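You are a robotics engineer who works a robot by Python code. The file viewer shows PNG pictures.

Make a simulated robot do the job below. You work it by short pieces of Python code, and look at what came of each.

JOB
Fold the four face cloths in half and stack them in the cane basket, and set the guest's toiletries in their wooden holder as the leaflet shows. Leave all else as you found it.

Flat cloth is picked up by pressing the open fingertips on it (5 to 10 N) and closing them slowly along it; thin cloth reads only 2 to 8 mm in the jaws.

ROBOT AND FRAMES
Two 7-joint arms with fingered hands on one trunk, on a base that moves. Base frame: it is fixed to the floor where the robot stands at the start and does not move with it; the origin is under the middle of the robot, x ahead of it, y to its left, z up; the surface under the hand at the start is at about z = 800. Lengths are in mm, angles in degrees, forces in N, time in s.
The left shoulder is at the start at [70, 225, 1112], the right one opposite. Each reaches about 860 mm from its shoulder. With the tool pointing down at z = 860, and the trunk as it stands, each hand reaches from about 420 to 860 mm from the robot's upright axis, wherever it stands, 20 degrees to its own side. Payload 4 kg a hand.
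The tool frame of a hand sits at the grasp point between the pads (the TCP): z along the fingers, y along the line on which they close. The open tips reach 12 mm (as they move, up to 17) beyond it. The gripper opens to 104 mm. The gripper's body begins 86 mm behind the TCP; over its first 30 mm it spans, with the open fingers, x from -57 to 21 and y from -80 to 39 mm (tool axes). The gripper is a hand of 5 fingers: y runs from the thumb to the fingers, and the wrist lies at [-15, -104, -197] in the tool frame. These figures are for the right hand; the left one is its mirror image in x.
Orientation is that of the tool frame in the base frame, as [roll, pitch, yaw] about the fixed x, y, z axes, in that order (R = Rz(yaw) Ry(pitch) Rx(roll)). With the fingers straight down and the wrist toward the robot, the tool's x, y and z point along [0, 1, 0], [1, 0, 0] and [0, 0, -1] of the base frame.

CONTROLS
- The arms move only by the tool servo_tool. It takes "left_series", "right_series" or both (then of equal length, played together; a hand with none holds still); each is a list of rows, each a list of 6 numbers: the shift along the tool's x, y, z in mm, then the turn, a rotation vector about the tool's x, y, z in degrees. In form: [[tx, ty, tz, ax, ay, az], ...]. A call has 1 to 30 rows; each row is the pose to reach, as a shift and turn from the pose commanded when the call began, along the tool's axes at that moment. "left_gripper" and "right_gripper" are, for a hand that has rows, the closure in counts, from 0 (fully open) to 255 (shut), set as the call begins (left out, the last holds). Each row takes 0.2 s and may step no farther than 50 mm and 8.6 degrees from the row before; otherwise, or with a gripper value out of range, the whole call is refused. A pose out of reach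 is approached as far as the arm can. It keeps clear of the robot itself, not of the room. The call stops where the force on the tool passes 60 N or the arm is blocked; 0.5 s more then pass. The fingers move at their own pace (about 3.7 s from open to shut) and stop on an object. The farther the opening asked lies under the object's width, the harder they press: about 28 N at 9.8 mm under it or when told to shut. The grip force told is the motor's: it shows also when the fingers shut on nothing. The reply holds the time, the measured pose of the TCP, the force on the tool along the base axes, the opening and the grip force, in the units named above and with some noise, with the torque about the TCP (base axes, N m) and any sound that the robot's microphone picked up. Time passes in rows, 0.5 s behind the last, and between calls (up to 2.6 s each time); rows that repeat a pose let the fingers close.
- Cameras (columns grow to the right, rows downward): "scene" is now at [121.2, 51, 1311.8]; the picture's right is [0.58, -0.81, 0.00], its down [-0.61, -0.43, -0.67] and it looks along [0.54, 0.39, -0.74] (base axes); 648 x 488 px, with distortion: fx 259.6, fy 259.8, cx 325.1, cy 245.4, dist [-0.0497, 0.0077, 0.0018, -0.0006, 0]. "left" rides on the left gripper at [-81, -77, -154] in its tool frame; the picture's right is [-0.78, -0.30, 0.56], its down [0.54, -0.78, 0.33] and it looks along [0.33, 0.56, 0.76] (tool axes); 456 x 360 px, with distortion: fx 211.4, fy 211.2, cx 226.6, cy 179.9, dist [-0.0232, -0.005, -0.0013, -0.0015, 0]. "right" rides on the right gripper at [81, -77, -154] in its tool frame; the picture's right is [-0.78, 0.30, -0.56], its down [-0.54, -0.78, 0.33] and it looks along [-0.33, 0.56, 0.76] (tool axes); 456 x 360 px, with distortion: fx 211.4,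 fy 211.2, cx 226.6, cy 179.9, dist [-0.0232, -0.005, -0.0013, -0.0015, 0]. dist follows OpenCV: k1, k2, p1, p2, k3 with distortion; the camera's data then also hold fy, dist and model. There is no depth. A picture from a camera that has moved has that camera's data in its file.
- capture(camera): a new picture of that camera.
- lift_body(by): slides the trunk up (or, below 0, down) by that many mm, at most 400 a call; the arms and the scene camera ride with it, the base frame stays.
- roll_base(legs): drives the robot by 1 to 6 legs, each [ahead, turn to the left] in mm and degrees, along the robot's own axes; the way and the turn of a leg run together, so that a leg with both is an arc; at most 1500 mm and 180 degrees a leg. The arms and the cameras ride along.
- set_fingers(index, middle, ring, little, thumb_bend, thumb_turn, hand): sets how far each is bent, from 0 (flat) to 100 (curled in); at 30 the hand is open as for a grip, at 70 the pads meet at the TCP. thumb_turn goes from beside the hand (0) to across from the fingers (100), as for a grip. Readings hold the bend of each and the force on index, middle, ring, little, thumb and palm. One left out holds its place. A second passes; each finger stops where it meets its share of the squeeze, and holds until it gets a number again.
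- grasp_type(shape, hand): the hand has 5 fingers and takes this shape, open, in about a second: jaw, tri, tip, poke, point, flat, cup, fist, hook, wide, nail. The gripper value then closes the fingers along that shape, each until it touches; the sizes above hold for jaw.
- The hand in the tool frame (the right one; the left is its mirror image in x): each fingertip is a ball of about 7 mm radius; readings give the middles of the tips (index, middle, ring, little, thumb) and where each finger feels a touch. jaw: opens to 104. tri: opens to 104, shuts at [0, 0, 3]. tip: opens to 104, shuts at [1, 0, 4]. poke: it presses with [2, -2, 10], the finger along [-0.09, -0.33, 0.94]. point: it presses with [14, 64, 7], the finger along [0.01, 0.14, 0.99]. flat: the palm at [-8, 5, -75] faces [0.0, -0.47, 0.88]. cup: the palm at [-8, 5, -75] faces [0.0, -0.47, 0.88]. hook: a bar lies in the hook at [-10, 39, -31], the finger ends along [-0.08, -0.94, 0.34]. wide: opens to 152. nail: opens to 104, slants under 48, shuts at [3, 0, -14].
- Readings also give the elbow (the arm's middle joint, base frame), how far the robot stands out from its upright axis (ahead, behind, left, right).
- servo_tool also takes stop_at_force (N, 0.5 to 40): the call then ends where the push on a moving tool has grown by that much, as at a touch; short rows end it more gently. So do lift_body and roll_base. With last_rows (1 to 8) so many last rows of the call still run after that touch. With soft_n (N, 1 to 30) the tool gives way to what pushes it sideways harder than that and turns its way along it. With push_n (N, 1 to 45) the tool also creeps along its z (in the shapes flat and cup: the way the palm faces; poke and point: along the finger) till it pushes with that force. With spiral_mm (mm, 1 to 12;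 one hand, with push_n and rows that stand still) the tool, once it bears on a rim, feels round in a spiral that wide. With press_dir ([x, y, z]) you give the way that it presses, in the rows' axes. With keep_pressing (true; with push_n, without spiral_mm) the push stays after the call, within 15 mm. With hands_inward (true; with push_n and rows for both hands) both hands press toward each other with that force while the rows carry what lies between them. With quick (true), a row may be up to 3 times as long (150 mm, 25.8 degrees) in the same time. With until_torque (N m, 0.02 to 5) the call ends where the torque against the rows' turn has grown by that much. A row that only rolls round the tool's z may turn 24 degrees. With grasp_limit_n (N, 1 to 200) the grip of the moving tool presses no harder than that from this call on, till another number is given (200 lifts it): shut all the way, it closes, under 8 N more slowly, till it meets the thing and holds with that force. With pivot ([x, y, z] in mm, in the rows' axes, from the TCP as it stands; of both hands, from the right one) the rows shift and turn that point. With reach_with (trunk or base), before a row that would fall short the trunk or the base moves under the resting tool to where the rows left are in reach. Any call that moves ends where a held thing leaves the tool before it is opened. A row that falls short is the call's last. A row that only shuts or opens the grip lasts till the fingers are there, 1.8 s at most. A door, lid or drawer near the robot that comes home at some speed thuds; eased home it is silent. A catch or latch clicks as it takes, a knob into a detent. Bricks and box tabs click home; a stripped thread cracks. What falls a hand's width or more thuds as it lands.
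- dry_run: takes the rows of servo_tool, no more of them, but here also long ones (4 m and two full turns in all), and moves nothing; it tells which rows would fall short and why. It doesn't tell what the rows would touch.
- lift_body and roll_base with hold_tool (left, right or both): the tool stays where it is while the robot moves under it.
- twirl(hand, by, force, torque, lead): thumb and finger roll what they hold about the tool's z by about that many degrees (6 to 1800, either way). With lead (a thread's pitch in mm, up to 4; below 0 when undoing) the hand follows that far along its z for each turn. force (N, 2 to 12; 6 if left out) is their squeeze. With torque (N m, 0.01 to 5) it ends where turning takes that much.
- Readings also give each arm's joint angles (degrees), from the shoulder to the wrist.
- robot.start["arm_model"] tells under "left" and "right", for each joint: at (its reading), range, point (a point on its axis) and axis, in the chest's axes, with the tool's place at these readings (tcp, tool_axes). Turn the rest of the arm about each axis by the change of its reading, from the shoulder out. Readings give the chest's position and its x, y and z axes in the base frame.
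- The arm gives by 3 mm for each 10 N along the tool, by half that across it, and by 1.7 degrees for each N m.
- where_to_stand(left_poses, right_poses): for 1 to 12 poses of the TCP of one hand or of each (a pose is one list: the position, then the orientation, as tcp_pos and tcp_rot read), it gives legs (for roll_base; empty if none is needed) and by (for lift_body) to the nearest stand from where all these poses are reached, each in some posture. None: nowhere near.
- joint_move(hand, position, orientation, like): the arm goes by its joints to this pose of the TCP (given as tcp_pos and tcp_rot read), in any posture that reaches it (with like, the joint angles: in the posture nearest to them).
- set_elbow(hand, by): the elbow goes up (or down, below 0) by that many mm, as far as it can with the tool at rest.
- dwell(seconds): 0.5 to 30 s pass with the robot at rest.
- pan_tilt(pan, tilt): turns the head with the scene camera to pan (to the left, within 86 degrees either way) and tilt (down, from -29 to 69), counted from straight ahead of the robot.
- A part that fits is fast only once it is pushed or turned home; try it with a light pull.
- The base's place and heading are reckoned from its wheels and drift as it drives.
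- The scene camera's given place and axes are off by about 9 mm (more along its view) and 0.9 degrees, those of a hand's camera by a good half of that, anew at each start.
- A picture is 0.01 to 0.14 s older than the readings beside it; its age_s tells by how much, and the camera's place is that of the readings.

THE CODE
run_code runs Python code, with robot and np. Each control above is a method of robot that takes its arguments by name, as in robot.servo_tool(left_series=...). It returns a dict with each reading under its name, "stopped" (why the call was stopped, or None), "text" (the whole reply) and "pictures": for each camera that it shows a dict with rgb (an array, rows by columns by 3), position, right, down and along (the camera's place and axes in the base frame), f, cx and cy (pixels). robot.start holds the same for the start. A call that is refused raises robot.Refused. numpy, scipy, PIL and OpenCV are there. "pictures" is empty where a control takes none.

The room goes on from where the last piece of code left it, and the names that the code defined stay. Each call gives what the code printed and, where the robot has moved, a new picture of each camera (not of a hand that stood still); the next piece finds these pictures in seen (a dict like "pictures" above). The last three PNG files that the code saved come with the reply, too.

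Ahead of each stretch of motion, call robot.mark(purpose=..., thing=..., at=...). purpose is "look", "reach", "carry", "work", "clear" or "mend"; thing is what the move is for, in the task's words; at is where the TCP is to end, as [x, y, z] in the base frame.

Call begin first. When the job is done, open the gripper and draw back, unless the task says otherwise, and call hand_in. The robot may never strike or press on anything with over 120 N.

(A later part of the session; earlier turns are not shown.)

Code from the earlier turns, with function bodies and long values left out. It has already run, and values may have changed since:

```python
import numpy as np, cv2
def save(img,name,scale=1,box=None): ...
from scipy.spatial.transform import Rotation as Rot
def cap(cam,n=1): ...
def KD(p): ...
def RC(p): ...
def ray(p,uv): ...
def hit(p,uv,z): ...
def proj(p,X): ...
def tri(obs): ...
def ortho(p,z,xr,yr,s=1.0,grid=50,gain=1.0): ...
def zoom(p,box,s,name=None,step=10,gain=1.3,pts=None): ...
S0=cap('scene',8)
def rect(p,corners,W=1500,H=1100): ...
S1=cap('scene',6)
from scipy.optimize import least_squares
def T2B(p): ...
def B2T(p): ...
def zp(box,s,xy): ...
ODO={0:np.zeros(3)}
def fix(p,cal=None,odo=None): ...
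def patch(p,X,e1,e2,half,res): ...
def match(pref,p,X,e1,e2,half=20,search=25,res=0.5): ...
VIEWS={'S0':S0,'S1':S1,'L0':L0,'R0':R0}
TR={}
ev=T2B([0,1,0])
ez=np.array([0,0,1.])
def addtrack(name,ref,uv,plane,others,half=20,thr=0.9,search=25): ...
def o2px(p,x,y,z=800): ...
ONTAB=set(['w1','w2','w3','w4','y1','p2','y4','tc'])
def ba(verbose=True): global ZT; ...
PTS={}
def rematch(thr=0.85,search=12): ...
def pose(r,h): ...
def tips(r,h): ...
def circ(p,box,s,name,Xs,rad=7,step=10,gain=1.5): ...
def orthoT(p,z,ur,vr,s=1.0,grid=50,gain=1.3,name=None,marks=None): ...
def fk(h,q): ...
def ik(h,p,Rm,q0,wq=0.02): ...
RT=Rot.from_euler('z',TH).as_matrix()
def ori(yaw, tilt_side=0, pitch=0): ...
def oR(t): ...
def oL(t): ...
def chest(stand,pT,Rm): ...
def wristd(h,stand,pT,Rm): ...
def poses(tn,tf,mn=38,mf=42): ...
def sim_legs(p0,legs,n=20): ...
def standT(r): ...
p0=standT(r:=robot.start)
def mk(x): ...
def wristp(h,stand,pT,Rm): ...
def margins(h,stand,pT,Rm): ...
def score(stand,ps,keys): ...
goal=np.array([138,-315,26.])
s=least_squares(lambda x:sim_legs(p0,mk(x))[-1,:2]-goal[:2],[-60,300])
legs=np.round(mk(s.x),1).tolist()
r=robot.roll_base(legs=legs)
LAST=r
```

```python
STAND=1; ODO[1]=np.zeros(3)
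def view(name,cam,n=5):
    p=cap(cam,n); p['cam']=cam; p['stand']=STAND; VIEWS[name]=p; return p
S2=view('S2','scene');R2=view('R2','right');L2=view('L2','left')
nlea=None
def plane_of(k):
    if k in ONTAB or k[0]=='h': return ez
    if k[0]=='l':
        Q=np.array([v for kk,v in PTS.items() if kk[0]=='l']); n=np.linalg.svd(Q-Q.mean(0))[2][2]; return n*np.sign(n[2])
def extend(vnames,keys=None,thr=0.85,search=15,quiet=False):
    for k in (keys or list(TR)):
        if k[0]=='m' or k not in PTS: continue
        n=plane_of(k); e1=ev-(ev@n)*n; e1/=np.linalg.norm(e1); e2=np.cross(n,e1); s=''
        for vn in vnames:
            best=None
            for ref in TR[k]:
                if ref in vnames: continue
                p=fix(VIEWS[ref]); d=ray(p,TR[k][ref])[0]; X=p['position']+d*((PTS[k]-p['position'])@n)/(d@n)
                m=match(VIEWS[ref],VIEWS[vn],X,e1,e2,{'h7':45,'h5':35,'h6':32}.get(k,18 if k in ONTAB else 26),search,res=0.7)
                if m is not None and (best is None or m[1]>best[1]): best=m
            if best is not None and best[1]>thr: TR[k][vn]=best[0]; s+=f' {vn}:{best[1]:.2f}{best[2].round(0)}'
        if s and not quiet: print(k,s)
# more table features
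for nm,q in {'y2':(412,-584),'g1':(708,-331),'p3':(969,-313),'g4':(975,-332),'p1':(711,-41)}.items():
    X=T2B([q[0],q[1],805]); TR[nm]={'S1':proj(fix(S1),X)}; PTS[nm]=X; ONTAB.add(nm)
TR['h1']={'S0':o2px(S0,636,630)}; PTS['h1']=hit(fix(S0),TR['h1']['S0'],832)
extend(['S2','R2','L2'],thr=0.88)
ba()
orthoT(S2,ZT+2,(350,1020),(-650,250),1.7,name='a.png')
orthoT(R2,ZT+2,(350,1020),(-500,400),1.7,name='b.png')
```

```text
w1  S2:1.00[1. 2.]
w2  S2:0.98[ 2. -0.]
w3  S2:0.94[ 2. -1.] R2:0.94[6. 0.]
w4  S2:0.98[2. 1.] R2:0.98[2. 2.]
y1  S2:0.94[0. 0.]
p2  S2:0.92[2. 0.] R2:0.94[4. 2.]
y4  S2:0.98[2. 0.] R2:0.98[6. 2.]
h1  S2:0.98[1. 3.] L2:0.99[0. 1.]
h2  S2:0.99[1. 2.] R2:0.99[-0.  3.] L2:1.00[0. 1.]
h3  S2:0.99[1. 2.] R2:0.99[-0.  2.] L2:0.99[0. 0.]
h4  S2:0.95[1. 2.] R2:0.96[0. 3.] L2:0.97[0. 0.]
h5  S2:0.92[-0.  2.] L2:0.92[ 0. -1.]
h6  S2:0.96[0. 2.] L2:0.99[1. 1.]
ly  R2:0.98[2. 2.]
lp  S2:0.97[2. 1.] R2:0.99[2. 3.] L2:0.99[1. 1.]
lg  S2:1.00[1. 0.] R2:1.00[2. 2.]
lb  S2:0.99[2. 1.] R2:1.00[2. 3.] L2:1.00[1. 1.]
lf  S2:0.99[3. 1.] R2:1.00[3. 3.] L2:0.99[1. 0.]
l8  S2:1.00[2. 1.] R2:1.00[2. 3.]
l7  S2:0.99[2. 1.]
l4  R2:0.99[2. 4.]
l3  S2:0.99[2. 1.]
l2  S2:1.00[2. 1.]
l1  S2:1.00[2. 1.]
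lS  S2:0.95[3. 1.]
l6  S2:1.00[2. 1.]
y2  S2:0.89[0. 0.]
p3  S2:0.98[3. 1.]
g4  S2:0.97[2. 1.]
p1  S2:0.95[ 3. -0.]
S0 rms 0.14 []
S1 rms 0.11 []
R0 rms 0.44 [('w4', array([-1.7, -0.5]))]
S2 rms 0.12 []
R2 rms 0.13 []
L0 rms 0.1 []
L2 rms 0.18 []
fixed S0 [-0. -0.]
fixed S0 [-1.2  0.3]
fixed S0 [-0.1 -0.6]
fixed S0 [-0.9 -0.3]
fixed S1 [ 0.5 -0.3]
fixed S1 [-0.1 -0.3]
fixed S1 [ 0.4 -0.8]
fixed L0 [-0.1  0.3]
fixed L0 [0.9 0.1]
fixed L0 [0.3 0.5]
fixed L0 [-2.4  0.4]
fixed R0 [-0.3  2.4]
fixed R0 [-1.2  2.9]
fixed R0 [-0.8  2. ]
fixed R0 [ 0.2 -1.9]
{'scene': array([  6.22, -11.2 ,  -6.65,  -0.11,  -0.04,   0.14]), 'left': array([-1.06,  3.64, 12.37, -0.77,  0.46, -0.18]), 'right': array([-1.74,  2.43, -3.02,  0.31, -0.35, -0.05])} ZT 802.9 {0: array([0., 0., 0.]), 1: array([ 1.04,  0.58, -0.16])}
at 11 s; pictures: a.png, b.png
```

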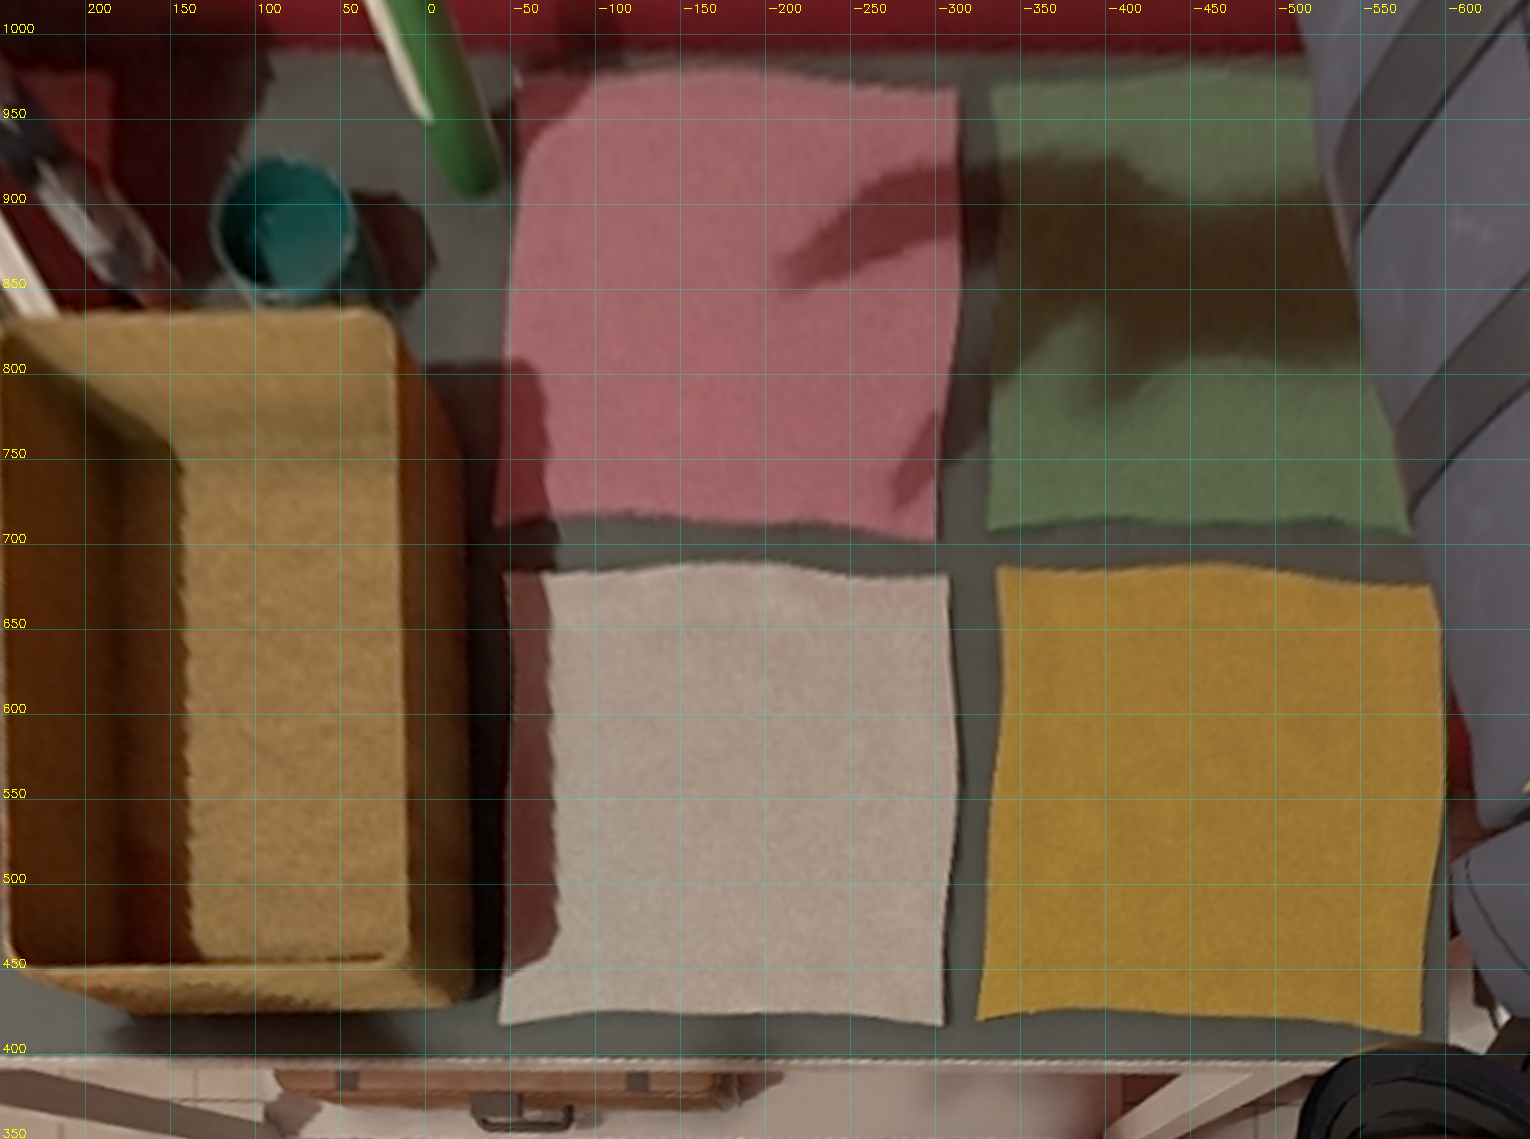

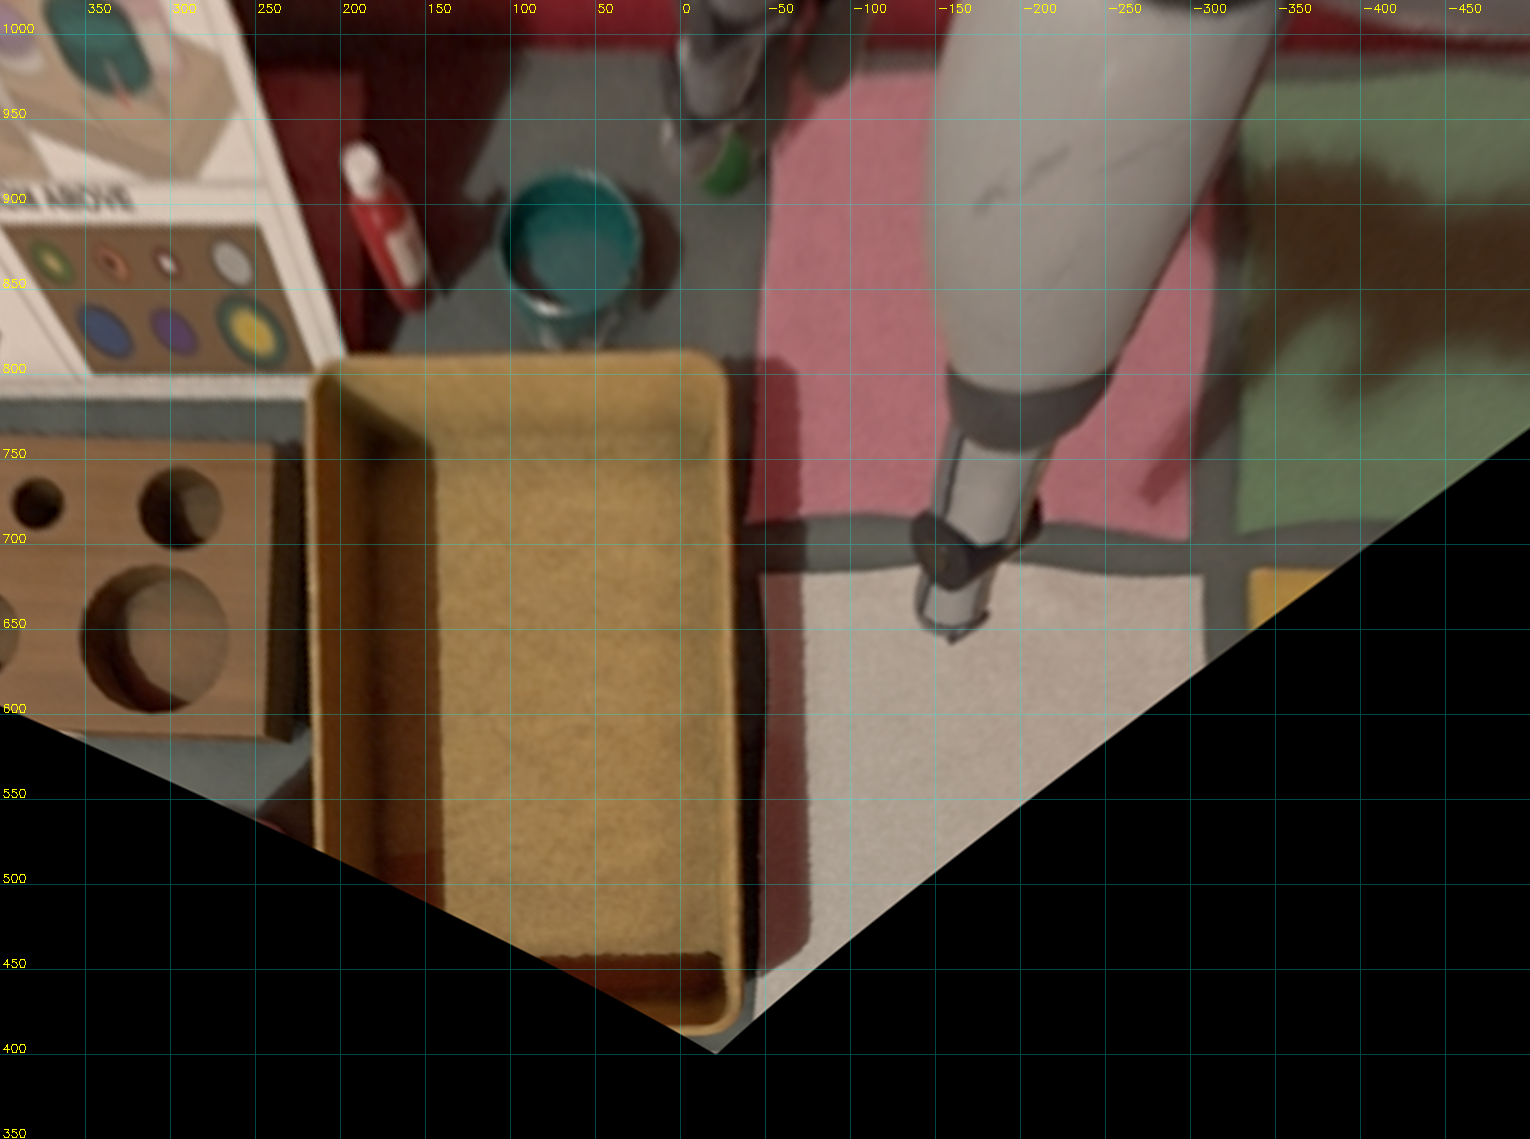

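```python
from scipy.spatial.transform import Slerp
def odoRt():
    o=ODO[STAND]; return Rot.from_euler('z',o[2],degrees=True).as_matrix(),np.array([o[0],o[1],0])
def toT(p,R):
    Ro,t=odoRt(); return RT.T@(Ro@p+t),RT.T@Ro@R
def fromT(p,R):
    Ro,t=odoRt(); return Ro.T@(RT@np.array(p,float)-t),Ro.T@RT@R
def cur(h,r=None): return toT(*pose(r or LAST,h))
def tipsT(h,r=None):
    r=r or LAST; p,R=cur(h,r); return p+np.array(r[h+'_fingertips'])@R.T
def dense(h,wps,rnd=40,start=None):
    # wps: list of (pos,R or None); corners rounded by up to rnd mm
    p0,R0_=start or cur(h); Ps=[p0];Rs=[R0_]
    for w in wps: Ps.append(np.array(w[0],float)); Rs.append(Rs[-1] if w[1] is None else w[1])
    Ps=np.array(Ps); rots=Rot.from_matrix(np.array(Rs))
    L=np.array([max(np.linalg.norm(Ps[i+1]-Ps[i]),np.degrees((rots[i].inv()*rots[i+1]).magnitude())*5.0,1e-3) for i in range(len(Ps)-1)])
    return Ps,rots,L
def plan(spec,step=36,rnd=40,n=None,ease=True,start=None):
    D={h:dense(h,w,rnd,start and start[h]) for h,w in spec.items()}
    ks={len(d[2]) for d in D.values()}; assert len(ks)==1
    L=np.max([d[2] for d in D.values()],0); S=np.r_[0,np.cumsum(L)]; tot=S[-1]
    if n is None: n=max(1,int(np.ceil(tot/step+(1.5 if ease and tot>1.5*step else 0))))
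    w=np.ones(n)
    if ease and n>=4: w[0]=.5; w[-1]=.35; w[-2]=.75
    s=np.minimum(np.cumsum(w)/w.sum()*tot,tot); out={}
    for h,(Ps,rots,_) in D.items():
        lin=lambda t:np.array([np.interp(t,S,Ps[:,k]) for k in range(3)])
        sl=Slerp(S,rots); o=[]
        for t in s:
            p=lin(t)
            for i in range(1,len(S)-1):
                a=min(rnd,L[i-1]/2,L[i]/2)
                if a>0 and abs(t-S[i])<a:
                    x=(t-S[i]+a)/(2*a); p=(1-x)**2*lin(S[i]-a)+2*x*(1-x)*Ps[i]+x*x*lin(S[i]+a)
            o.append((p,sl(t).as_matrix()))
        out[h]=o
    return out
def rows(h,seq,start=None):
    p0,R0_=start or cur(h)
    return [np.round(np.r_[R0_.T@(p-p0),np.degrees(Rot.from_matrix(R0_.T@R).as_rotvec())],2).tolist() for p,R in seq]
def brief(r):
    s=f"t={r['t']} stopped={r['stopped']}"
    for h in ('left','right'):
        p,R=cur(h,r)
        s+=f"\n {h}: T{p.round(1)} z{R[:,2].round(2)} y{R[:,1].round(2)} F{r[h+'_force']} gap {r[h+'_finger_gap']} grip {r[h+'_gripper_force']} ff{r[h+'_finger forces']} q{np.round(r[h+'_joint angles']).astype(int)}"
    extra=[l for l in r['text'].split('\n') if not l.startswith(('left_','right_','t:','trunk travel','robot x','stands out','chest','head pan'))]
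    print(s,'chest z',r['chest position'][2],extra)
def dry(pl):
    kw={h+'_series':rows(h,s) for h,s in pl.items()}
    print('dry',len(list(kw.values())[0]),robot.dry_run(**kw)['text'])
def run(pl,gl=None,gr=None,quiet=False,**kw):
    global LAST
    N=len(list(pl.values())[0]); i=0
    while i<N:
        a={h+'_series':rows(h,s[i:i+30]) for h,s in pl.items()}
        if gl is not None and 'left' in pl: a['left_gripper']=int(gl)
        if gr is not None and 'right' in pl: a['right_gripper']=int(gr)
        LAST=robot.servo_tool(**a,**kw); i+=30
        if LAST['stopped']: break
    if not quiet: brief(LAST)
    return LAST
def cnt(gap): return int(round(255*(1-gap/104)))
def markT(purpose,thing,pT):
    robot.mark(purpose=purpose,thing=thing,at=np.round(fromT(pT,np.eye(3))[0]).tolist())
brief(LAST)
TN=TF=20
pl=plan({'left':[([440,-60,980],ori(-70,15)),([458,-175,850],oL(TN))],'right':[([650,-150,960],ori(82,-15)),([644,-180,850],oR(TF))]},rnd=70)
dry(pl)
```

```text
t=10.7 stopped=None
 left: T[ 270.3  271.9 1041.6] z[ 0.  0. -1.] y[0.9  0.43 0.  ] F[-0.2, 0.8, -0.1] gap 103.8 grip 0.0 ff[0.0, 0.0, 0.0, 0.0, 0.0, 0.0] q[-20  71  61 120  83 -97  14]
 right: T[ 625.2  -24.4 1063.8] z[-0. -0. -1.] y[ 0.9   0.43 -0.  ] F[0.2, 0.8, -0.6] gap 103.8 grip 0.1 ff[0.0, 0.0, 0.0, 0.1, 0.1, 0.1] q[ 100    8  -76   87 -118   98 -107] chest z 1111.6 []
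dry 20 every row is in reach
left fingertips at the last pose, as now bent (base frame): [[485.0, -153.0, 845.0], [502.0, -152.0, 850.0], [516.0, -150.0, 860.0], [523.0, -146.0, 883.0], [471.0, -37.0, 848.0]]
right fingertips at the last pose, as now bent (base frame): [[650.0, -13.0, 845.0], [665.0, -9.0, 850.0], [680.0, -6.0, 860.0], [688.0, -7.0, 883.0], [675.0, -127.0, 848.0]]
at 11 s; pictures: scene
```

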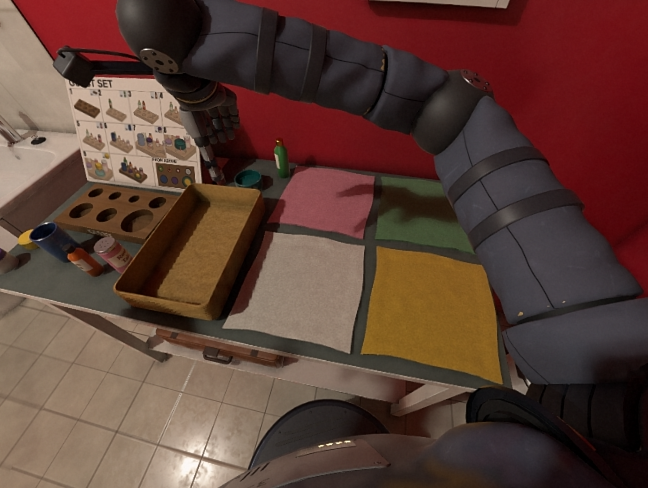

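```python
pl=plan({'left':[([440,-60,980],ori(-70,15)),([460,-176,840],oL(TN))],'right':[([650,-150,960],ori(82,-15)),([645,-180,840],oR(TF))]},rnd=70)
markT("reach","white face cloth",[645,-180,815])
r=run(pl,gl=cnt(62),gr=cnt(62))
for h in ('left','right'): print(r[h+'_fingertips'],r[h+'_elbow']); print(tipsT(h).round(1))
```

```text
t=15.9 stopped=None
 left: T[ 460.3 -176.2  839.4] z[ 0.34  0.   -0.94] y[ 0. -1. -0.] F[0.2, -0.2, 0.5] gap 61.5 grip 0.1 ff[0.0, 0.0, 0.0, 0.0, 0.0, 0.1] q[ 40  30 -54 129  66 -78 -44]
 right: T[ 644.5 -180.8  840.3] z[ 0.34  0.   -0.94] y[0. 1. 0.] F[-0.8, -0.8, -0.4] gap 61.5 grip 0.1 ff[0.0, 0.0, 0.1, 0.0, 0.0, 0.1] q[  74   47  -86  118 -128   54 -171] chest z 1111.6 ["left joints allow a turn about the tool's z of: [210.0, -60.0]", "right joints allow a turn about the tool's z of: [80.0, 0.0]"]
[[-5.5, 38.8, 3.3], [11.0, 38.5, 4.2], [26.5, 39.2, -0.2], [41.2, 37.4, -10.5], [0.4, -38.9, 3.0]] [193.0, 170.0, 893.0]
[[ 456.4 -215.   834.3]
 [ 472.2 -214.7  839.2]
 [ 485.2 -215.4  848.6]
 [ 495.5 -213.6  863.4]
 [ 461.6 -137.3  836.8]]
[[5.7, 37.9, 3.7], [-11.3, 38.1, 3.4], [-26.8, 38.2, -0.5], [-42.9, 40.8, -11.2], [0.6, -39.4, 2.4]] [699.0, -484.0, 1047.0]
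[[ 640.4 -142.9  834.9]
 [ 656.3 -142.7  841. ]
 [ 669.6 -142.7  850. ]
 [ 681.1 -140.1  865.5]
 [ 644.7 -220.2  837.8]]
at 16 s; pictures: scene, right, left
```

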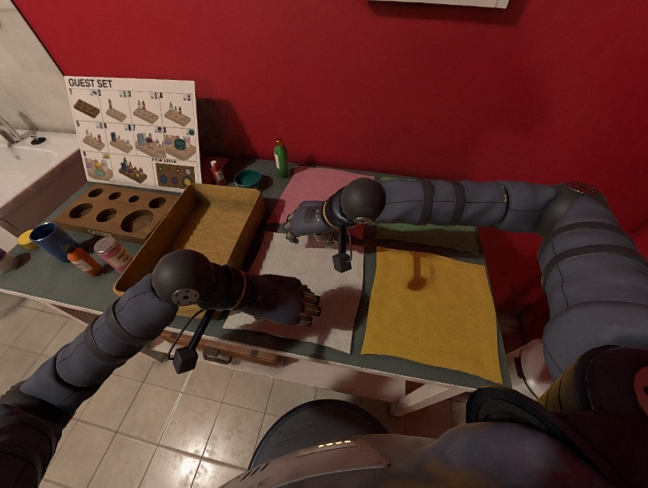

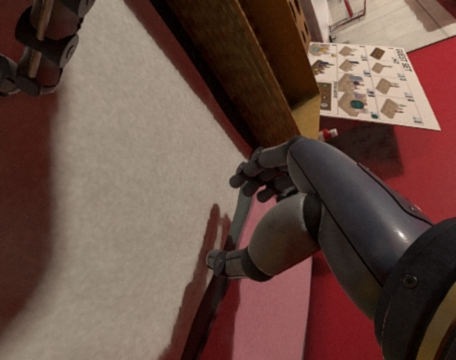

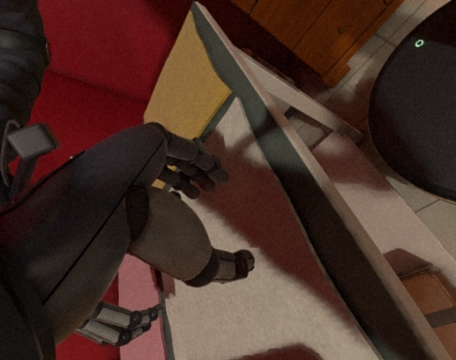

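```python
def oR(t,p=-2): return ori(90,-t,p)
def oL(t,p=-2): return ori(-90,t,p)
def both(wl,un,uf,dv=(0,0),tn=None,tf=None):
    tn=TN if tn is None else tn; tf=TF if tf is None else tf
    return {'left':[([un+w[0],w[1]+dv[0],w[2]],oL(tn,*w[3:])) for w in wl],'right':[([uf+w[0],w[1]+dv[1],w[2]],oR(tf,*w[3:])) for w in wl]}
pl=plan(both([(0,-178,816),(0,-178,990),(40,15,990),(40,15,910),(40,120,825)],460,645),step=45)
dry(pl)
def simarm(h,seq,q0=None,r=None,verbose=True):
    r=r or LAST; q=np.array(r[h+'_joint angles'] if q0 is None else q0,float)
    Rc=np.array(r['chest axes']).T; pc=np.array(r['chest position'])
    for i,(p,R) in enumerate(seq):
        pb,Rb=fromT(p,R); q,e=ik(h,Rc.T@(pb-pc),Rc.T@Rb,q)
        if verbose and (i%3==0 or i==len(seq)-1): print(h,p.round(),q.round(),round(e,1),toT(pc+Rc@fk(h,q)[2][3],np.eye(3))[0].round())
    return q
simarm('right',pl['right']); simarm('left',pl['left'])
pl=plan({'right':[([645,-180,900],None),([930,-182,830],oR(25))]}); dry(pl); simarm('right',pl['right'])
```

```text
dry 16 right hand would fall short: row 9, 10, 11, 14, 15, 16 (row 9: joint 7 at its end (1 is at the shoulder); short by 11.0 mm and 0.0 degrees; another posture of the arm reaches the last pose; with reach_with the robot looks for a place from which the rows are in reach)
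left fingertips at the last pose, as now bent (base frame): [[473.0, 164.0, 821.0], [489.0, 167.0, 827.0], [503.0, 168.0, 836.0], [512.0, 173.0, 851.0], [467.0, 241.0, 821.0]]
right fingertips at the last pose, as now bent (base frame): [[643.0, 271.0, 820.0], [658.0, 274.0, 826.0], [672.0, 277.0, 835.0], [682.0, 280.0, 852.0], [662.0, 196.0, 821.0]]
right [ 645. -179.  823.] [  71.   47.  -87.  117. -132.   50. -171.] 0.0 [ 604. -598. 1036.]
right [ 645. -178.  938.] [  93.   48.  -91.  120. -113.   54. -171.] 0.0 [ 613. -599. 1123.]
right [ 660. -106.  990.] [ 106.   35.  -99.  106. -102.   51. -171.] 0.0 [ 621. -528. 1188.]
right [683.   6. 979.] [ 115.   12. -116.   84.  -90.   35. -171.] 5.4 [ 594. -407. 1240.]
right [685.  52. 880.] [ 105.    1. -124.   71.  -90.   26. -171.] 0.8 [ 587. -342. 1188.]
right [685. 120. 825.] [  95.  -12. -128.   51.  -90.   23. -171.] 11.7 [ 552. -276. 1129.]
left [ 460. -178.  822.] [ 37.  31. -55. 127.  67. -75. -47.] 0.0 [207. 135. 886.]
left [ 460. -178.  938.] [ 52.  26. -47. 131.  80. -85. -35.] 0.0 [273. 140. 937.]
left [ 475. -106.  990.] [ 57.  31. -37. 124.  93. -91. -42.] 0.0 [261. 170. 969.]
left [498.   6. 979.] [ 54.  40. -30. 110. 100. -95. -63.] 0.0 [215. 195. 973.]
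left [500.  52. 880.] [ 41.  44. -30. 104.  96. -90. -80.] 0.0 [166. 192. 941.]
left [500. 120. 825.] [ 38.  46. -29.  91.  96. -90. -96.] 0.0 [149. 192. 937.]
dry 12 right hand would fall short: row 7, 8, 9, 10, 11, 12 (row 7: joint 3, 7 at its end (1 is at the shoulder); short by 35.0 mm and 1.0 degrees; another posture of the arm reaches the last pose; with reach_with the robot looks for a place from which the rows are in reach)
right fingertips at the last pose, as now bent (base frame): [[936.0, 15.0, 826.0], [951.0, 18.0, 833.0], [963.0, 21.0, 843.0], [972.0, 23.0, 861.0], [955.0, -60.0, 827.0]]
right [ 645. -181.  857.] [  76.   47.  -86.  119. -126.   55. -171.] 0.0 [ 610. -595. 1056.]
right [ 700. -180.  886.] [ 107.   44. -118.  110. -111.   34. -171.] 0.0 [ 613. -579. 1174.]
right [ 797. -181.  863.] [ 117.   29. -146.   93. -102.    7. -171.] 10.2 [ 608. -509. 1232.]
right [ 894. -182.  839.] [ 105.   26. -146.   65. -163.  -16. -113.] 16.4 [ 626. -481. 1173.]
right [ 930. -182.  830.] [  99.   22. -146.   51. -163.  -24. -112.] 15.0 [ 628. -459. 1145.]
at 16 s; pictures: scene
```

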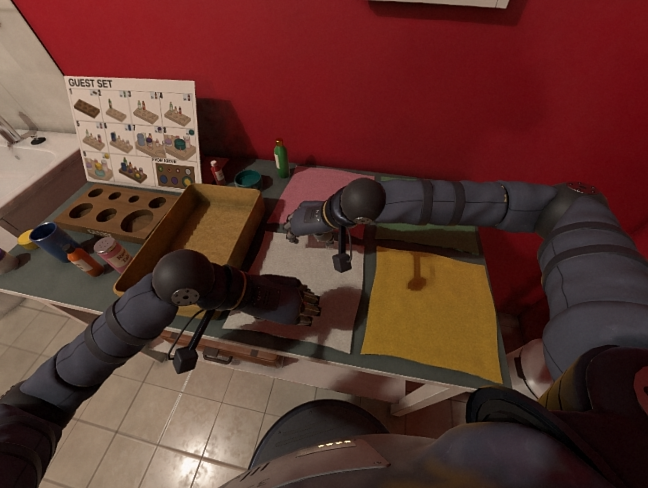

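```python
def handpts(h,gap=104):
    s=1 if h=='right' else -1; g=gap/2+15
    P=[[6,g,10],[-28,g,8],[-50,g,-10],[0,-g,10],[15,g,-40],[-55,g,-45],[21,39,-90],[-57,39,-90],[21,-80,-110],[-40,-80,-110],[12,-g-10,-50]]
    for dx in (-24,24):
        for dy in (-24,24):
            for dz in (-24,24): P.append([86+dx,-85+dy,-165+dz])
    P=np.array(P,float);P[:,0]*=s; return P
def fkT(h,q,r=None):
    r=r or LAST; Rc=np.array(r['chest axes']).T; pc=np.array(r['chest position'])
    p,R,pts,_=fk(h,q); a,b=toT(pc+Rc@p,Rc@R)
    return a,b,np.array([toT(pc+Rc@x,np.eye(3))[0] for x in pts])
def ikT(h,p,R,q0,r=None):
    r=r or LAST; Rc=np.array(r['chest axes']).T; pc=np.array(r['chest position'])
    pb,Rb=fromT(p,R); return ik(h,Rc.T@(pb-pc),Rc.T@Rb,np.array(q0,float))
q0=np.array(LAST['right_joint angles'])
q1,e=ikT('right',[645,-180,860],oR(TF),[60,38,-70,118,45,-58,0]); print(q1.round(),e,fkT('right',q1)[2][3].round())
pL,RL=cur('left'); LP=pL+handpts('left',62)@RL.T; LP=np.r_[LP,[pL+RL@[15,-104,-197]]]
for t in np.linspace(0,1,11):
    p,R,_=fkT('right',q0+(q1-q0)*t); HP=p+handpts('right',62)@R.T
    print(round(t,1),p.round(),'minz',HP[:,2].min().round(),'maxv',HP[:,1].max().round(),'z at maxv',HP[HP[:,1].argmax(),2].round(),'minu',HP[:,0].min().round(),'dL',np.linalg.norm(HP[:,None]-LP[None],axis=2).min().round())
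st_={'right':(np.array([645,-180,860.]),oR(TF))}
pl=plan({'right':both([(0,-178,816),(0,-178,990),(40,15,990),(40,15,910),(40,120,825)],460,645)['right']},step=45,start=st_); simarm('right',pl['right'],q1)
pl=plan({'right':[([645,-465,900],None),([930,-182,830],oR(25))]},start=st_); simarm('right',pl['right'],q1)
```

```text
[ 61.  46. -68. 119.  52. -61.   0.] 0.0018987041770641803 [ 593. -599. 1001.]
0.0 [ 644. -181.  841.] minz 829.0 maxv -135.0 z at maxv 829.0 minu 476.0 dL 29.0
0.1 [ 565. -143.  862.] minz 845.0 maxv -96.0 z at maxv 861.0 minu 460.0 dL 56.0
0.2 [ 511. -110.  920.] minz 894.0 maxv -65.0 z at maxv 921.0 minu 475.0 dL 48.0
0.3 [497. -86. 995.] minz 940.0 maxv -43.0 z at maxv 991.0 minu 461.0 dL 49.0
0.4 [ 527.  -73. 1062.] minz 967.0 maxv -33.0 z at maxv 1047.0 minu 496.0 dL 89.0
0.5 [ 586.  -70. 1098.] minz 995.0 maxv -32.0 z at maxv 1074.0 minu 551.0 dL 108.0
0.6 [ 654.  -79. 1093.] minz 976.0 maxv -36.0 z at maxv 1075.0 minu 566.0 dL 127.0
0.7 [ 705.  -95. 1048.] minz 923.0 maxv -48.0 z at maxv 1052.0 minu 592.0 dL 146.0
0.8 [ 723. -119.  981.] minz 906.0 maxv -68.0 z at maxv 998.0 minu 573.0 dL 94.0
0.9 [ 700. -147.  911.] minz 901.0 maxv -97.0 z at maxv 929.0 minu 509.0 dL 57.0
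1.0 [ 645. -180.  860.] minz 849.0 maxv -134.0 z at maxv 850.0 minu 478.0 dL 34.0
right [ 645. -179.  838.] [ 59.  46. -69. 118.  50. -59.   0.] 0.0 [ 589. -599.  991.]
right [ 645. -178.  923.] [ 68.  45. -64. 120.  60. -68.   0.] 0.0 [ 605. -589. 1028.]
right [ 658. -117.  990.] [ 78.  33. -64. 108.  65. -74.  -0.] 0.0 [ 627. -516. 1062.]
right [682.   3. 982.] [ 82.  14. -68.  83.  61. -69.  -5.] 0.0 [ 618. -404. 1072.]
right [685.  50. 882.] [ 74.   6. -73.  71.  54. -59.  -7.] 0.0 [ 596. -367. 1027.]
right [685. 120. 825.] [ 72.  -9. -74.  45.  55. -48. -16.] 0.0 [ 547. -290. 1019.]
right [ 645. -198.  862.] [ 61.  49. -67. 121.  54. -60.  -1.] 0.0 [ 588. -616. 1006.]
right [ 645. -303.  877.] [ 58.  71. -64. 130.  66. -51. -10.] 0.0 [ 533. -719. 1054.]
right [ 645. -408.  892.] [ 57.  94. -65. 132.  89. -39. -34.] 0.0 [ 443. -788. 1123.]
right [ 679. -431.  892.] [ 58.  95. -66. 125.  97. -39. -46.] 0.0 [ 442. -789. 1123.]
right [ 754. -357.  873.] [ 61.  74. -66. 110.  86. -45. -39.] 0.0 [ 526. -728. 1067.]
right [ 828. -283.  855.] [ 66.  56. -68.  90.  83. -47. -43.] 0.0 [ 583. -645. 1035.]
right [ 903. -209.  837.] [ 70.  36. -68.  62.  85. -47. -56.] 0.0 [ 616. -539. 1022.]
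right [ 930. -182.  830.] [ 72.  28. -67.  47.  88. -47. -65.] 0.0 [ 620. -488. 1024.]
at 16 s; pictures: none, as the robot has not moved
```

```python
def spheres(h,p,R,gap=104):
    s=1 if h=='right' else -1; g=gap/2+7; Sx=[]
    for x in (6,-11,-28,-44):
        for t in (0,.33,.66,1): Sx.append([x,g+(25-g)*t+8*np.sin(np.pi*t),3-85*t-(12 if x<-40 else 0)*(1-t),11])
    for t in (0,.25,.5,.75,1): Sx.append([0,-g+(g-55)*t,3-100*t,10+12*t])
    for t in (0,.33,.66,1):
        for x in (0,-35): Sx.append([x*(1-t)-15*t,10-80*t,-90-62*t,26+10*t])
    Sx.append([-15,-104,-197,52]); Sx.append([86,-85,-165,30]); Sx.append([50,-85,-175,14])
    Sx=np.array(Sx,float); Sx[:,0]*=s
    return np.c_[p+Sx[:,:3]@R.T,Sx[:,3]]
def sdist(A,B): return (np.linalg.norm(A[:,None,:3]-B[None,:,:3],axis=2)-A[:,None,3]-B[None,:,3]).min()
SL=spheres('left',pL,RL,62)
print('now',sdist(SL,spheres('right',*cur('right'),62)))
q1,e=ikT('right',[645,-180,850],oR(TF),[60,38,-70,118,45,-58,0])
for pre in ([700,-180,880],[720,-200,880],[740,-200,870],[760,-200,870],[720,-240,880],[720,-160,900]):
    for Rp in (oR(TF),ori(75,-10)):
        qa,ea=ikT('right',pre,Rp,q0)
        ds=[];zs=[]
        for t in np.linspace(0,1,21):
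            p,R,_=fkT('right',qa+(q1-qa)*t); Sp=spheres('right',p,R,62); ds.append(sdist(SL,Sp)); 
            over=Sp[:,1]+Sp[:,3]>-30; zs.append(((Sp[:,2]-Sp[:,3])[over].min() if over.any() else 999))
        print(pre,qa.round(),round(ea,1),'clear',round(min(ds)),np.argmin(ds),'over basket z',round(min(zs)))
```

```text
now 39.74312738828432
[700, -180, 880] [ 107.   44. -120.  110. -111.   31. -171.] 0.1 clear 47 20 over basket z 980
[700, -180, 880] [  78.   45.  -81.  107. -115.   58. -167.] 0.0 clear 47 20 over basket z 999
[720, -200, 880] [ 121.   39. -140.  108. -104.   16. -171.] 0.2 clear 47 20 over basket z 965
[720, -200, 880] [  82.   48.  -85.  105. -111.   54. -171.] 0.0 clear 47 20 over basket z 999
[740, -200, 870] [ 122.   34. -146.  104. -101.    9. -171.] 2.0 clear 46 19 over basket z 931
[740, -200, 870] [  95.   47. -105.  100. -104.   43. -171.] 0.1 clear 47 20 over basket z 999
[760, -200, 870] [ 121.   34. -146.  101. -102.    8. -171.] 7.5 clear 46 19 over basket z 928
[760, -200, 870] [ 113.   39. -132.   97.  -91.   26. -171.] 2.4 clear 47 20 over basket z 936
[720, -240, 880] [ 126.   43. -146.  112. -106.   13. -171.] 2.4 clear 47 20 over basket z 995
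[720, -240, 880] [  95.   55. -103.  109. -105.   45. -171.] 0.1 clear 47 20 over basket z 999
[720, -160, 900] [ 123.   31. -140.  104.  -97.   15. -171.] 0.3 clear 46 19 over basket z 922
[720, -160, 900] [  81.   41.  -80.  100. -112.   60. -171.] 0.0 clear 47 20 over basket z 983
at 16 s; pictures: none, as the robot has not moved
```

```python
def jmove(h,p,R,like=None):
    global LAST
    pb,Rb=fromT(p,R); kw={} if like is None else {'like':[float(x) for x in like]}
    LAST=robot.joint_move(hand=h,position=pb.tolist(),orientation=Rot.from_matrix(Rb).as_euler('xyz',degrees=True).tolist(),**kw); brief(LAST); return LAST
markT("reach","white face cloth",[645,-180,845])
run(plan({'right':[([705,-190,882],ori(76,-10))]},n=3))
r=jmove('right',[645,-180,845],oR(TF),q1)
```

```text
t=17.1 stopped=None
 left: T[ 460.1 -176.1  839.8] z[ 0.34  0.   -0.94] y[ 0. -1. -0.] F[0.1, -0.2, 0.4] gap 61.5 grip 0.1 ff[0.0, 0.0, 0.1, 0.1, 0.0, 0.0] q[ 40  30 -54 129  67 -78 -44]
 right: T[ 705.  -189.4  882.6] z[ 0.17 -0.04 -0.98] y[ 0.24  0.97 -0.  ] F[-0.1, 0.5, 0.3] gap 61.5 grip 0.0 ff[0.0, 0.1, 0.0, 0.0, 0.0, 0.0] q[  79   47  -82  107 -113   58 -170] chest z 1111.6 ["right joints allow a turn about the tool's z of: [340.0, 0.0]"]
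t=22.1 stopped=None
 left: T[ 460.2 -176.1  839.8] z[ 0.34  0.   -0.94] y[ 0. -1. -0.] F[-1.2, 0.3, -0.7] gap 61.5 grip 0.1 ff[0.1, 0.0, 0.0, 0.1, 0.0, 0.0] q[ 40  29 -54 129  66 -79 -44]
 right: T[ 644.6 -180.7  844.9] z[ 0.34  0.04 -0.94] y[-0.01  1.    0.03] F[-0.9, -0.9, 0.6] gap 61.5 grip 0.1 ff[0.0, 0.0, 0.0, 0.0, 0.1, 0.1] q[ 58  46 -68 119  51 -60  -1] chest z 1111.2 []
at 22 s; pictures: scene, right
```

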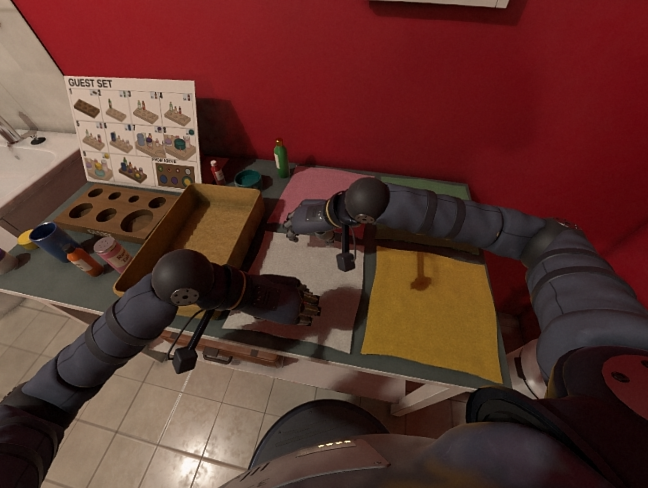

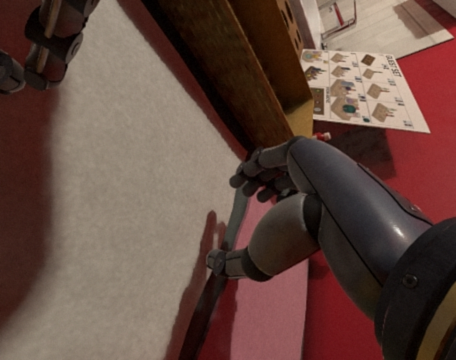

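```python
def still(hs,n,**kw):
    global LAST
    a={h+'_series':[[0,0,0,0,0,0]]*n for h in hs}
    LAST=robot.servo_tool(**a,**kw); brief(LAST); return LAST
markT("reach","white face cloth",[645,-180,815])
run(plan({'left':[([460,-176,821],oL(TN))],'right':[([645,-180,821],oR(TF))]},n=2))
r=still(('left','right'),5,push_n=7)
for h in ('left','right'): print(tipsT(h).round(1))
print(r['text'])
```

```text
t=23.0 stopped=None
 left: T[ 459.6 -175.5  821. ] z[ 0.34 -0.03 -0.94] y[-0.01 -1.    0.03] F[-0.5, 0.2, 0.8] gap 61.5 grip 0.2 ff[0.1, 0.2, 0.0, 0.1, 0.0, 0.1] q[ 37  31 -54 128  67 -75 -48]
 right: T[ 645.3 -179.9  821. ] z[ 0.34  0.04 -0.94] y[-0.01  1.    0.03] F[0.0, -0.2, 0.5] gap 61.5 grip 0.0 ff[0.0, 0.0, 0.2, 0.1, 0.1, 0.0] q[ 56  46 -69 117  48 -58  -1] chest z 1111.2 ["left joints allow a turn about the tool's z of: [220.0, -80.0]", "right joints allow a turn about the tool's z of: [80.0, -200.0]"]
t=24.5 stopped=None
 left: T[ 461.2 -176.5  815.7] z[ 0.35 -0.03 -0.94] y[-0.01 -1.    0.03] F[-0.2, 1.0, 4.0] gap 60.6 grip 0.1 ff[0.1, 0.0, 0.0, 0.0, 0.1, 0.1] q[ 36  30 -54 127  67 -74 -49]
 right: T[ 647.2 -179.3  814.9] z[ 0.34  0.04 -0.94] y[-0.01  1.    0.03] F[-2.7, -1.4, 6.5] gap 63.8 grip 2.7 ff[0.1, 0.1, 0.0, 0.0, 0.0, 0.0] q[ 55  45 -69 116  47 -57  -1] chest z 1111.3 ["left joints allow a turn about the tool's z of: [220.0, -80.0]", "right joints allow a turn about the tool's z of: [80.0, -200.0]"]
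[[ 456.7 -214.5  812. ]
 [ 472.4 -215.1  816.7]
 [ 485.4 -215.7  826.2]
 [ 495.6 -209.3  839.8]
 [ 463.1 -137.7  811.9]]
[[ 642.6 -141.3  810.8]
 [ 658.5 -141.1  816.9]
 [ 671.7 -141.1  825.9]
 [ 683.1 -138.9  841.6]
 [ 648.  -218.6  811.1]]
t: 24.5
left_tcp_pos: [483.4, -96.3, 815.7]
left_tcp_rot: [178.2, -20.2, 9.6]
left_force: [-0.2, 1.0, 4.0]
left_mean force: [-0.16, 0.65, 1.93]
left_ft_torque: [-0.05, 0.07, 0.04]
left_finger_gap: 60.6
left_gripper_force: 0.1
left_shape: jaw
left_bend: [47.0, 46.0, 46.0, 50.0, 47.0, 100.0]
left_finger forces: [0.1, 0.0, 0.0, 0.0, 0.1, 0.1]
left_fingertips: [[-5.4, 38.0, 3.1], [11.0, 38.5, 4.2], [26.5, 39.2, -0.2], [40.7, 33.0, -9.7], [0.4, -38.9, 3.0]]
left_joint angles: [36.2, 30.5, -54.4, 126.6, 66.6, -74.3, -49.1]
left_elbow: [176.0, 165.0, 882.0]
right_tcp_pos: [667.2, -67.5, 814.9]
right_tcp_rot: [177.9, 20.1, -170.2]
right_force: [-2.7, -1.4, 6.5]
right_mean force: [-1.16, -1.32, 3.32]
right_ft_torque: [-0.4, -0.06, -0.01]
right_finger_gap: 63.8
right_gripper_force: 2.7
right_shape: jaw
right_bend: [46.0, 46.0, 46.0, 47.0, 44.0, 99.0]
right_finger forces: [0.1, 0.1, 0.0, 0.0, 0.0, 0.0]
right_fingertips: [[5.7, 37.9, 3.7], [-11.3, 38.1, 3.4], [-26.8, 38.2, -0.5], [-42.9, 40.8, -11.2], [0.6, -39.4, 2.4]]
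right_joint angles: [55.2, 45.3, -69.0, 116.2, 47.3, -56.7, -1.4]
right_elbow: [675.0, -493.0, 977.0]
left joints allow a turn about the tool's z of: [220.0, -80.0]
right joints allow a turn about the tool's z of: [80.0, -200.0]
trunk travel left (down, up): [-607.0, 333.0]
robot x, y, heading: [189.9, -290.3, 35.6]
stands out: [580.0, 270.0, 460.0, 520.0]
chest position: [189.8, -290.4, 1111.3]
chest axes: [[0.8139, 0.581, 0.0012], [-0.581, 0.8139, -0.0003], [-0.0012, -0.0005, 1.0]]
head pan, tilt: [-15.0, 52.1]
at 24 s; pictures: scene, right, left
```

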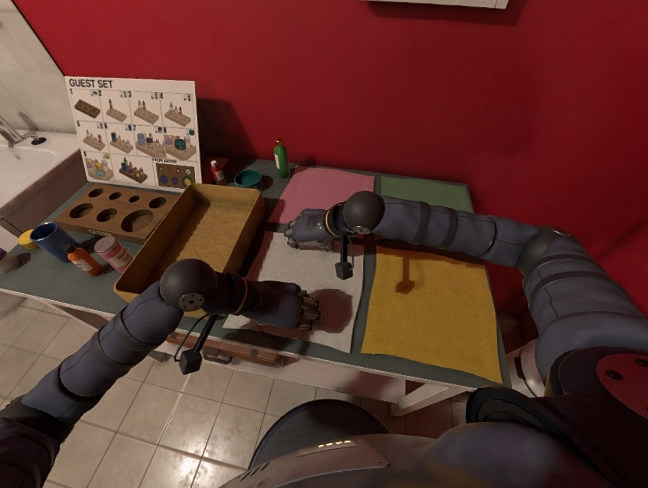

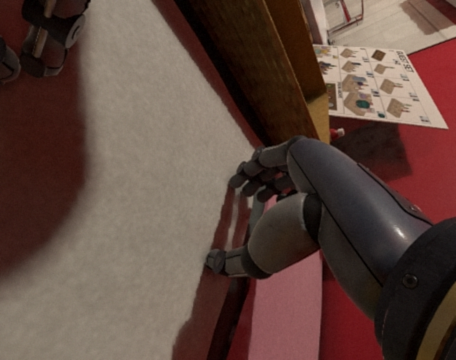

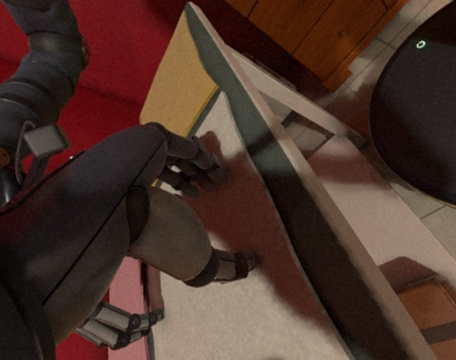

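```python
markT("work","white face cloth",[647,-180,815])
LAST=r=robot.servo_tool(left_series=[[0,0,0.7,0,0,0]]*6,right_series=[[0,0,0,0,0,0]]*6,left_gripper=255,right_gripper=255,push_n=7)
brief(r)
for h in ('left','right'): print(tipsT(h).round(1))
```

```text
t=28.8 stopped=None
 left: T[ 463.2 -177.9  815.5] z[ 0.34 -0.05 -0.94] y[-0.02 -1.    0.04] F[2.0, 0.0, 8.1] gap 9.3 grip 28.1 ff[0.0, 0.0, 0.0, 0.1, 0.1, 0.0] q[ 36  30 -54 126  67 -74 -50]
 right: T[ 647.5 -179.   815.8] z[ 0.35  0.04 -0.94] y[-0.01  1.    0.04] F[-3.5, -0.9, 6.5] gap 2.3 grip 28.1 ff[0.1, 0.0, 0.0, 0.0, 0.0, 0.0] q[ 55  45 -69 116  47 -57  -1] chest z 1111.2 ["left joints allow a turn about the tool's z of: [220.0, -80.0]", "right joints allow a turn about the tool's z of: [80.0, -200.0]"]
[[ 458.4 -198.9  811.4]
 [ 473.  -169.1  818.3]
 [ 488.5 -179.1  825. ]
 [ 498.  -213.9  842.6]
 [ 458.  -183.4  819.2]]
[[ 643.1 -166.   810. ]
 [ 658.2 -173.6  815.7]
 [ 672.9 -176.7  825.1]
 [ 682.6 -175.   841.7]
 [ 643.8 -180.2  815.5]]
at 29 s; pictures: scene, right, left
```

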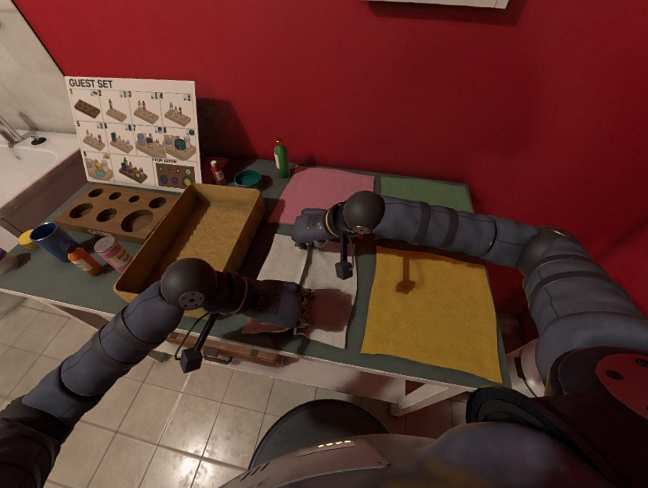

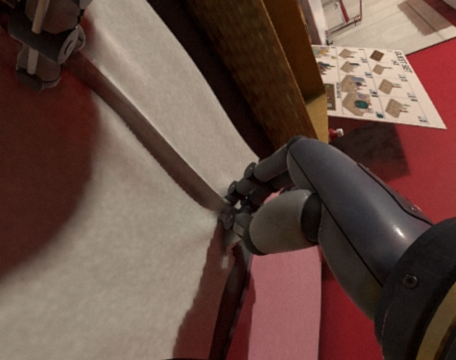

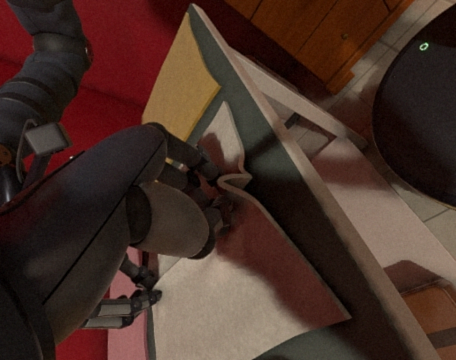

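```python
def grab(cam,n=4):
    p=cap(cam,n); p['cam']=cam; p['stand']=STAND; return p
a=grab('scene');b=grab('left');c=grab('right')
orthoT(a,805,(380,740),(-360,0),3,name='a.png')
zoom(b,(130,90,370,350),5,'b.png',gain=1.7,step=20)
zoom(c,(0,0,320,300),4,'c.png',gain=1.4,step=20)
```

```text
at 29 s; pictures: a.png, b.png, c.png
```

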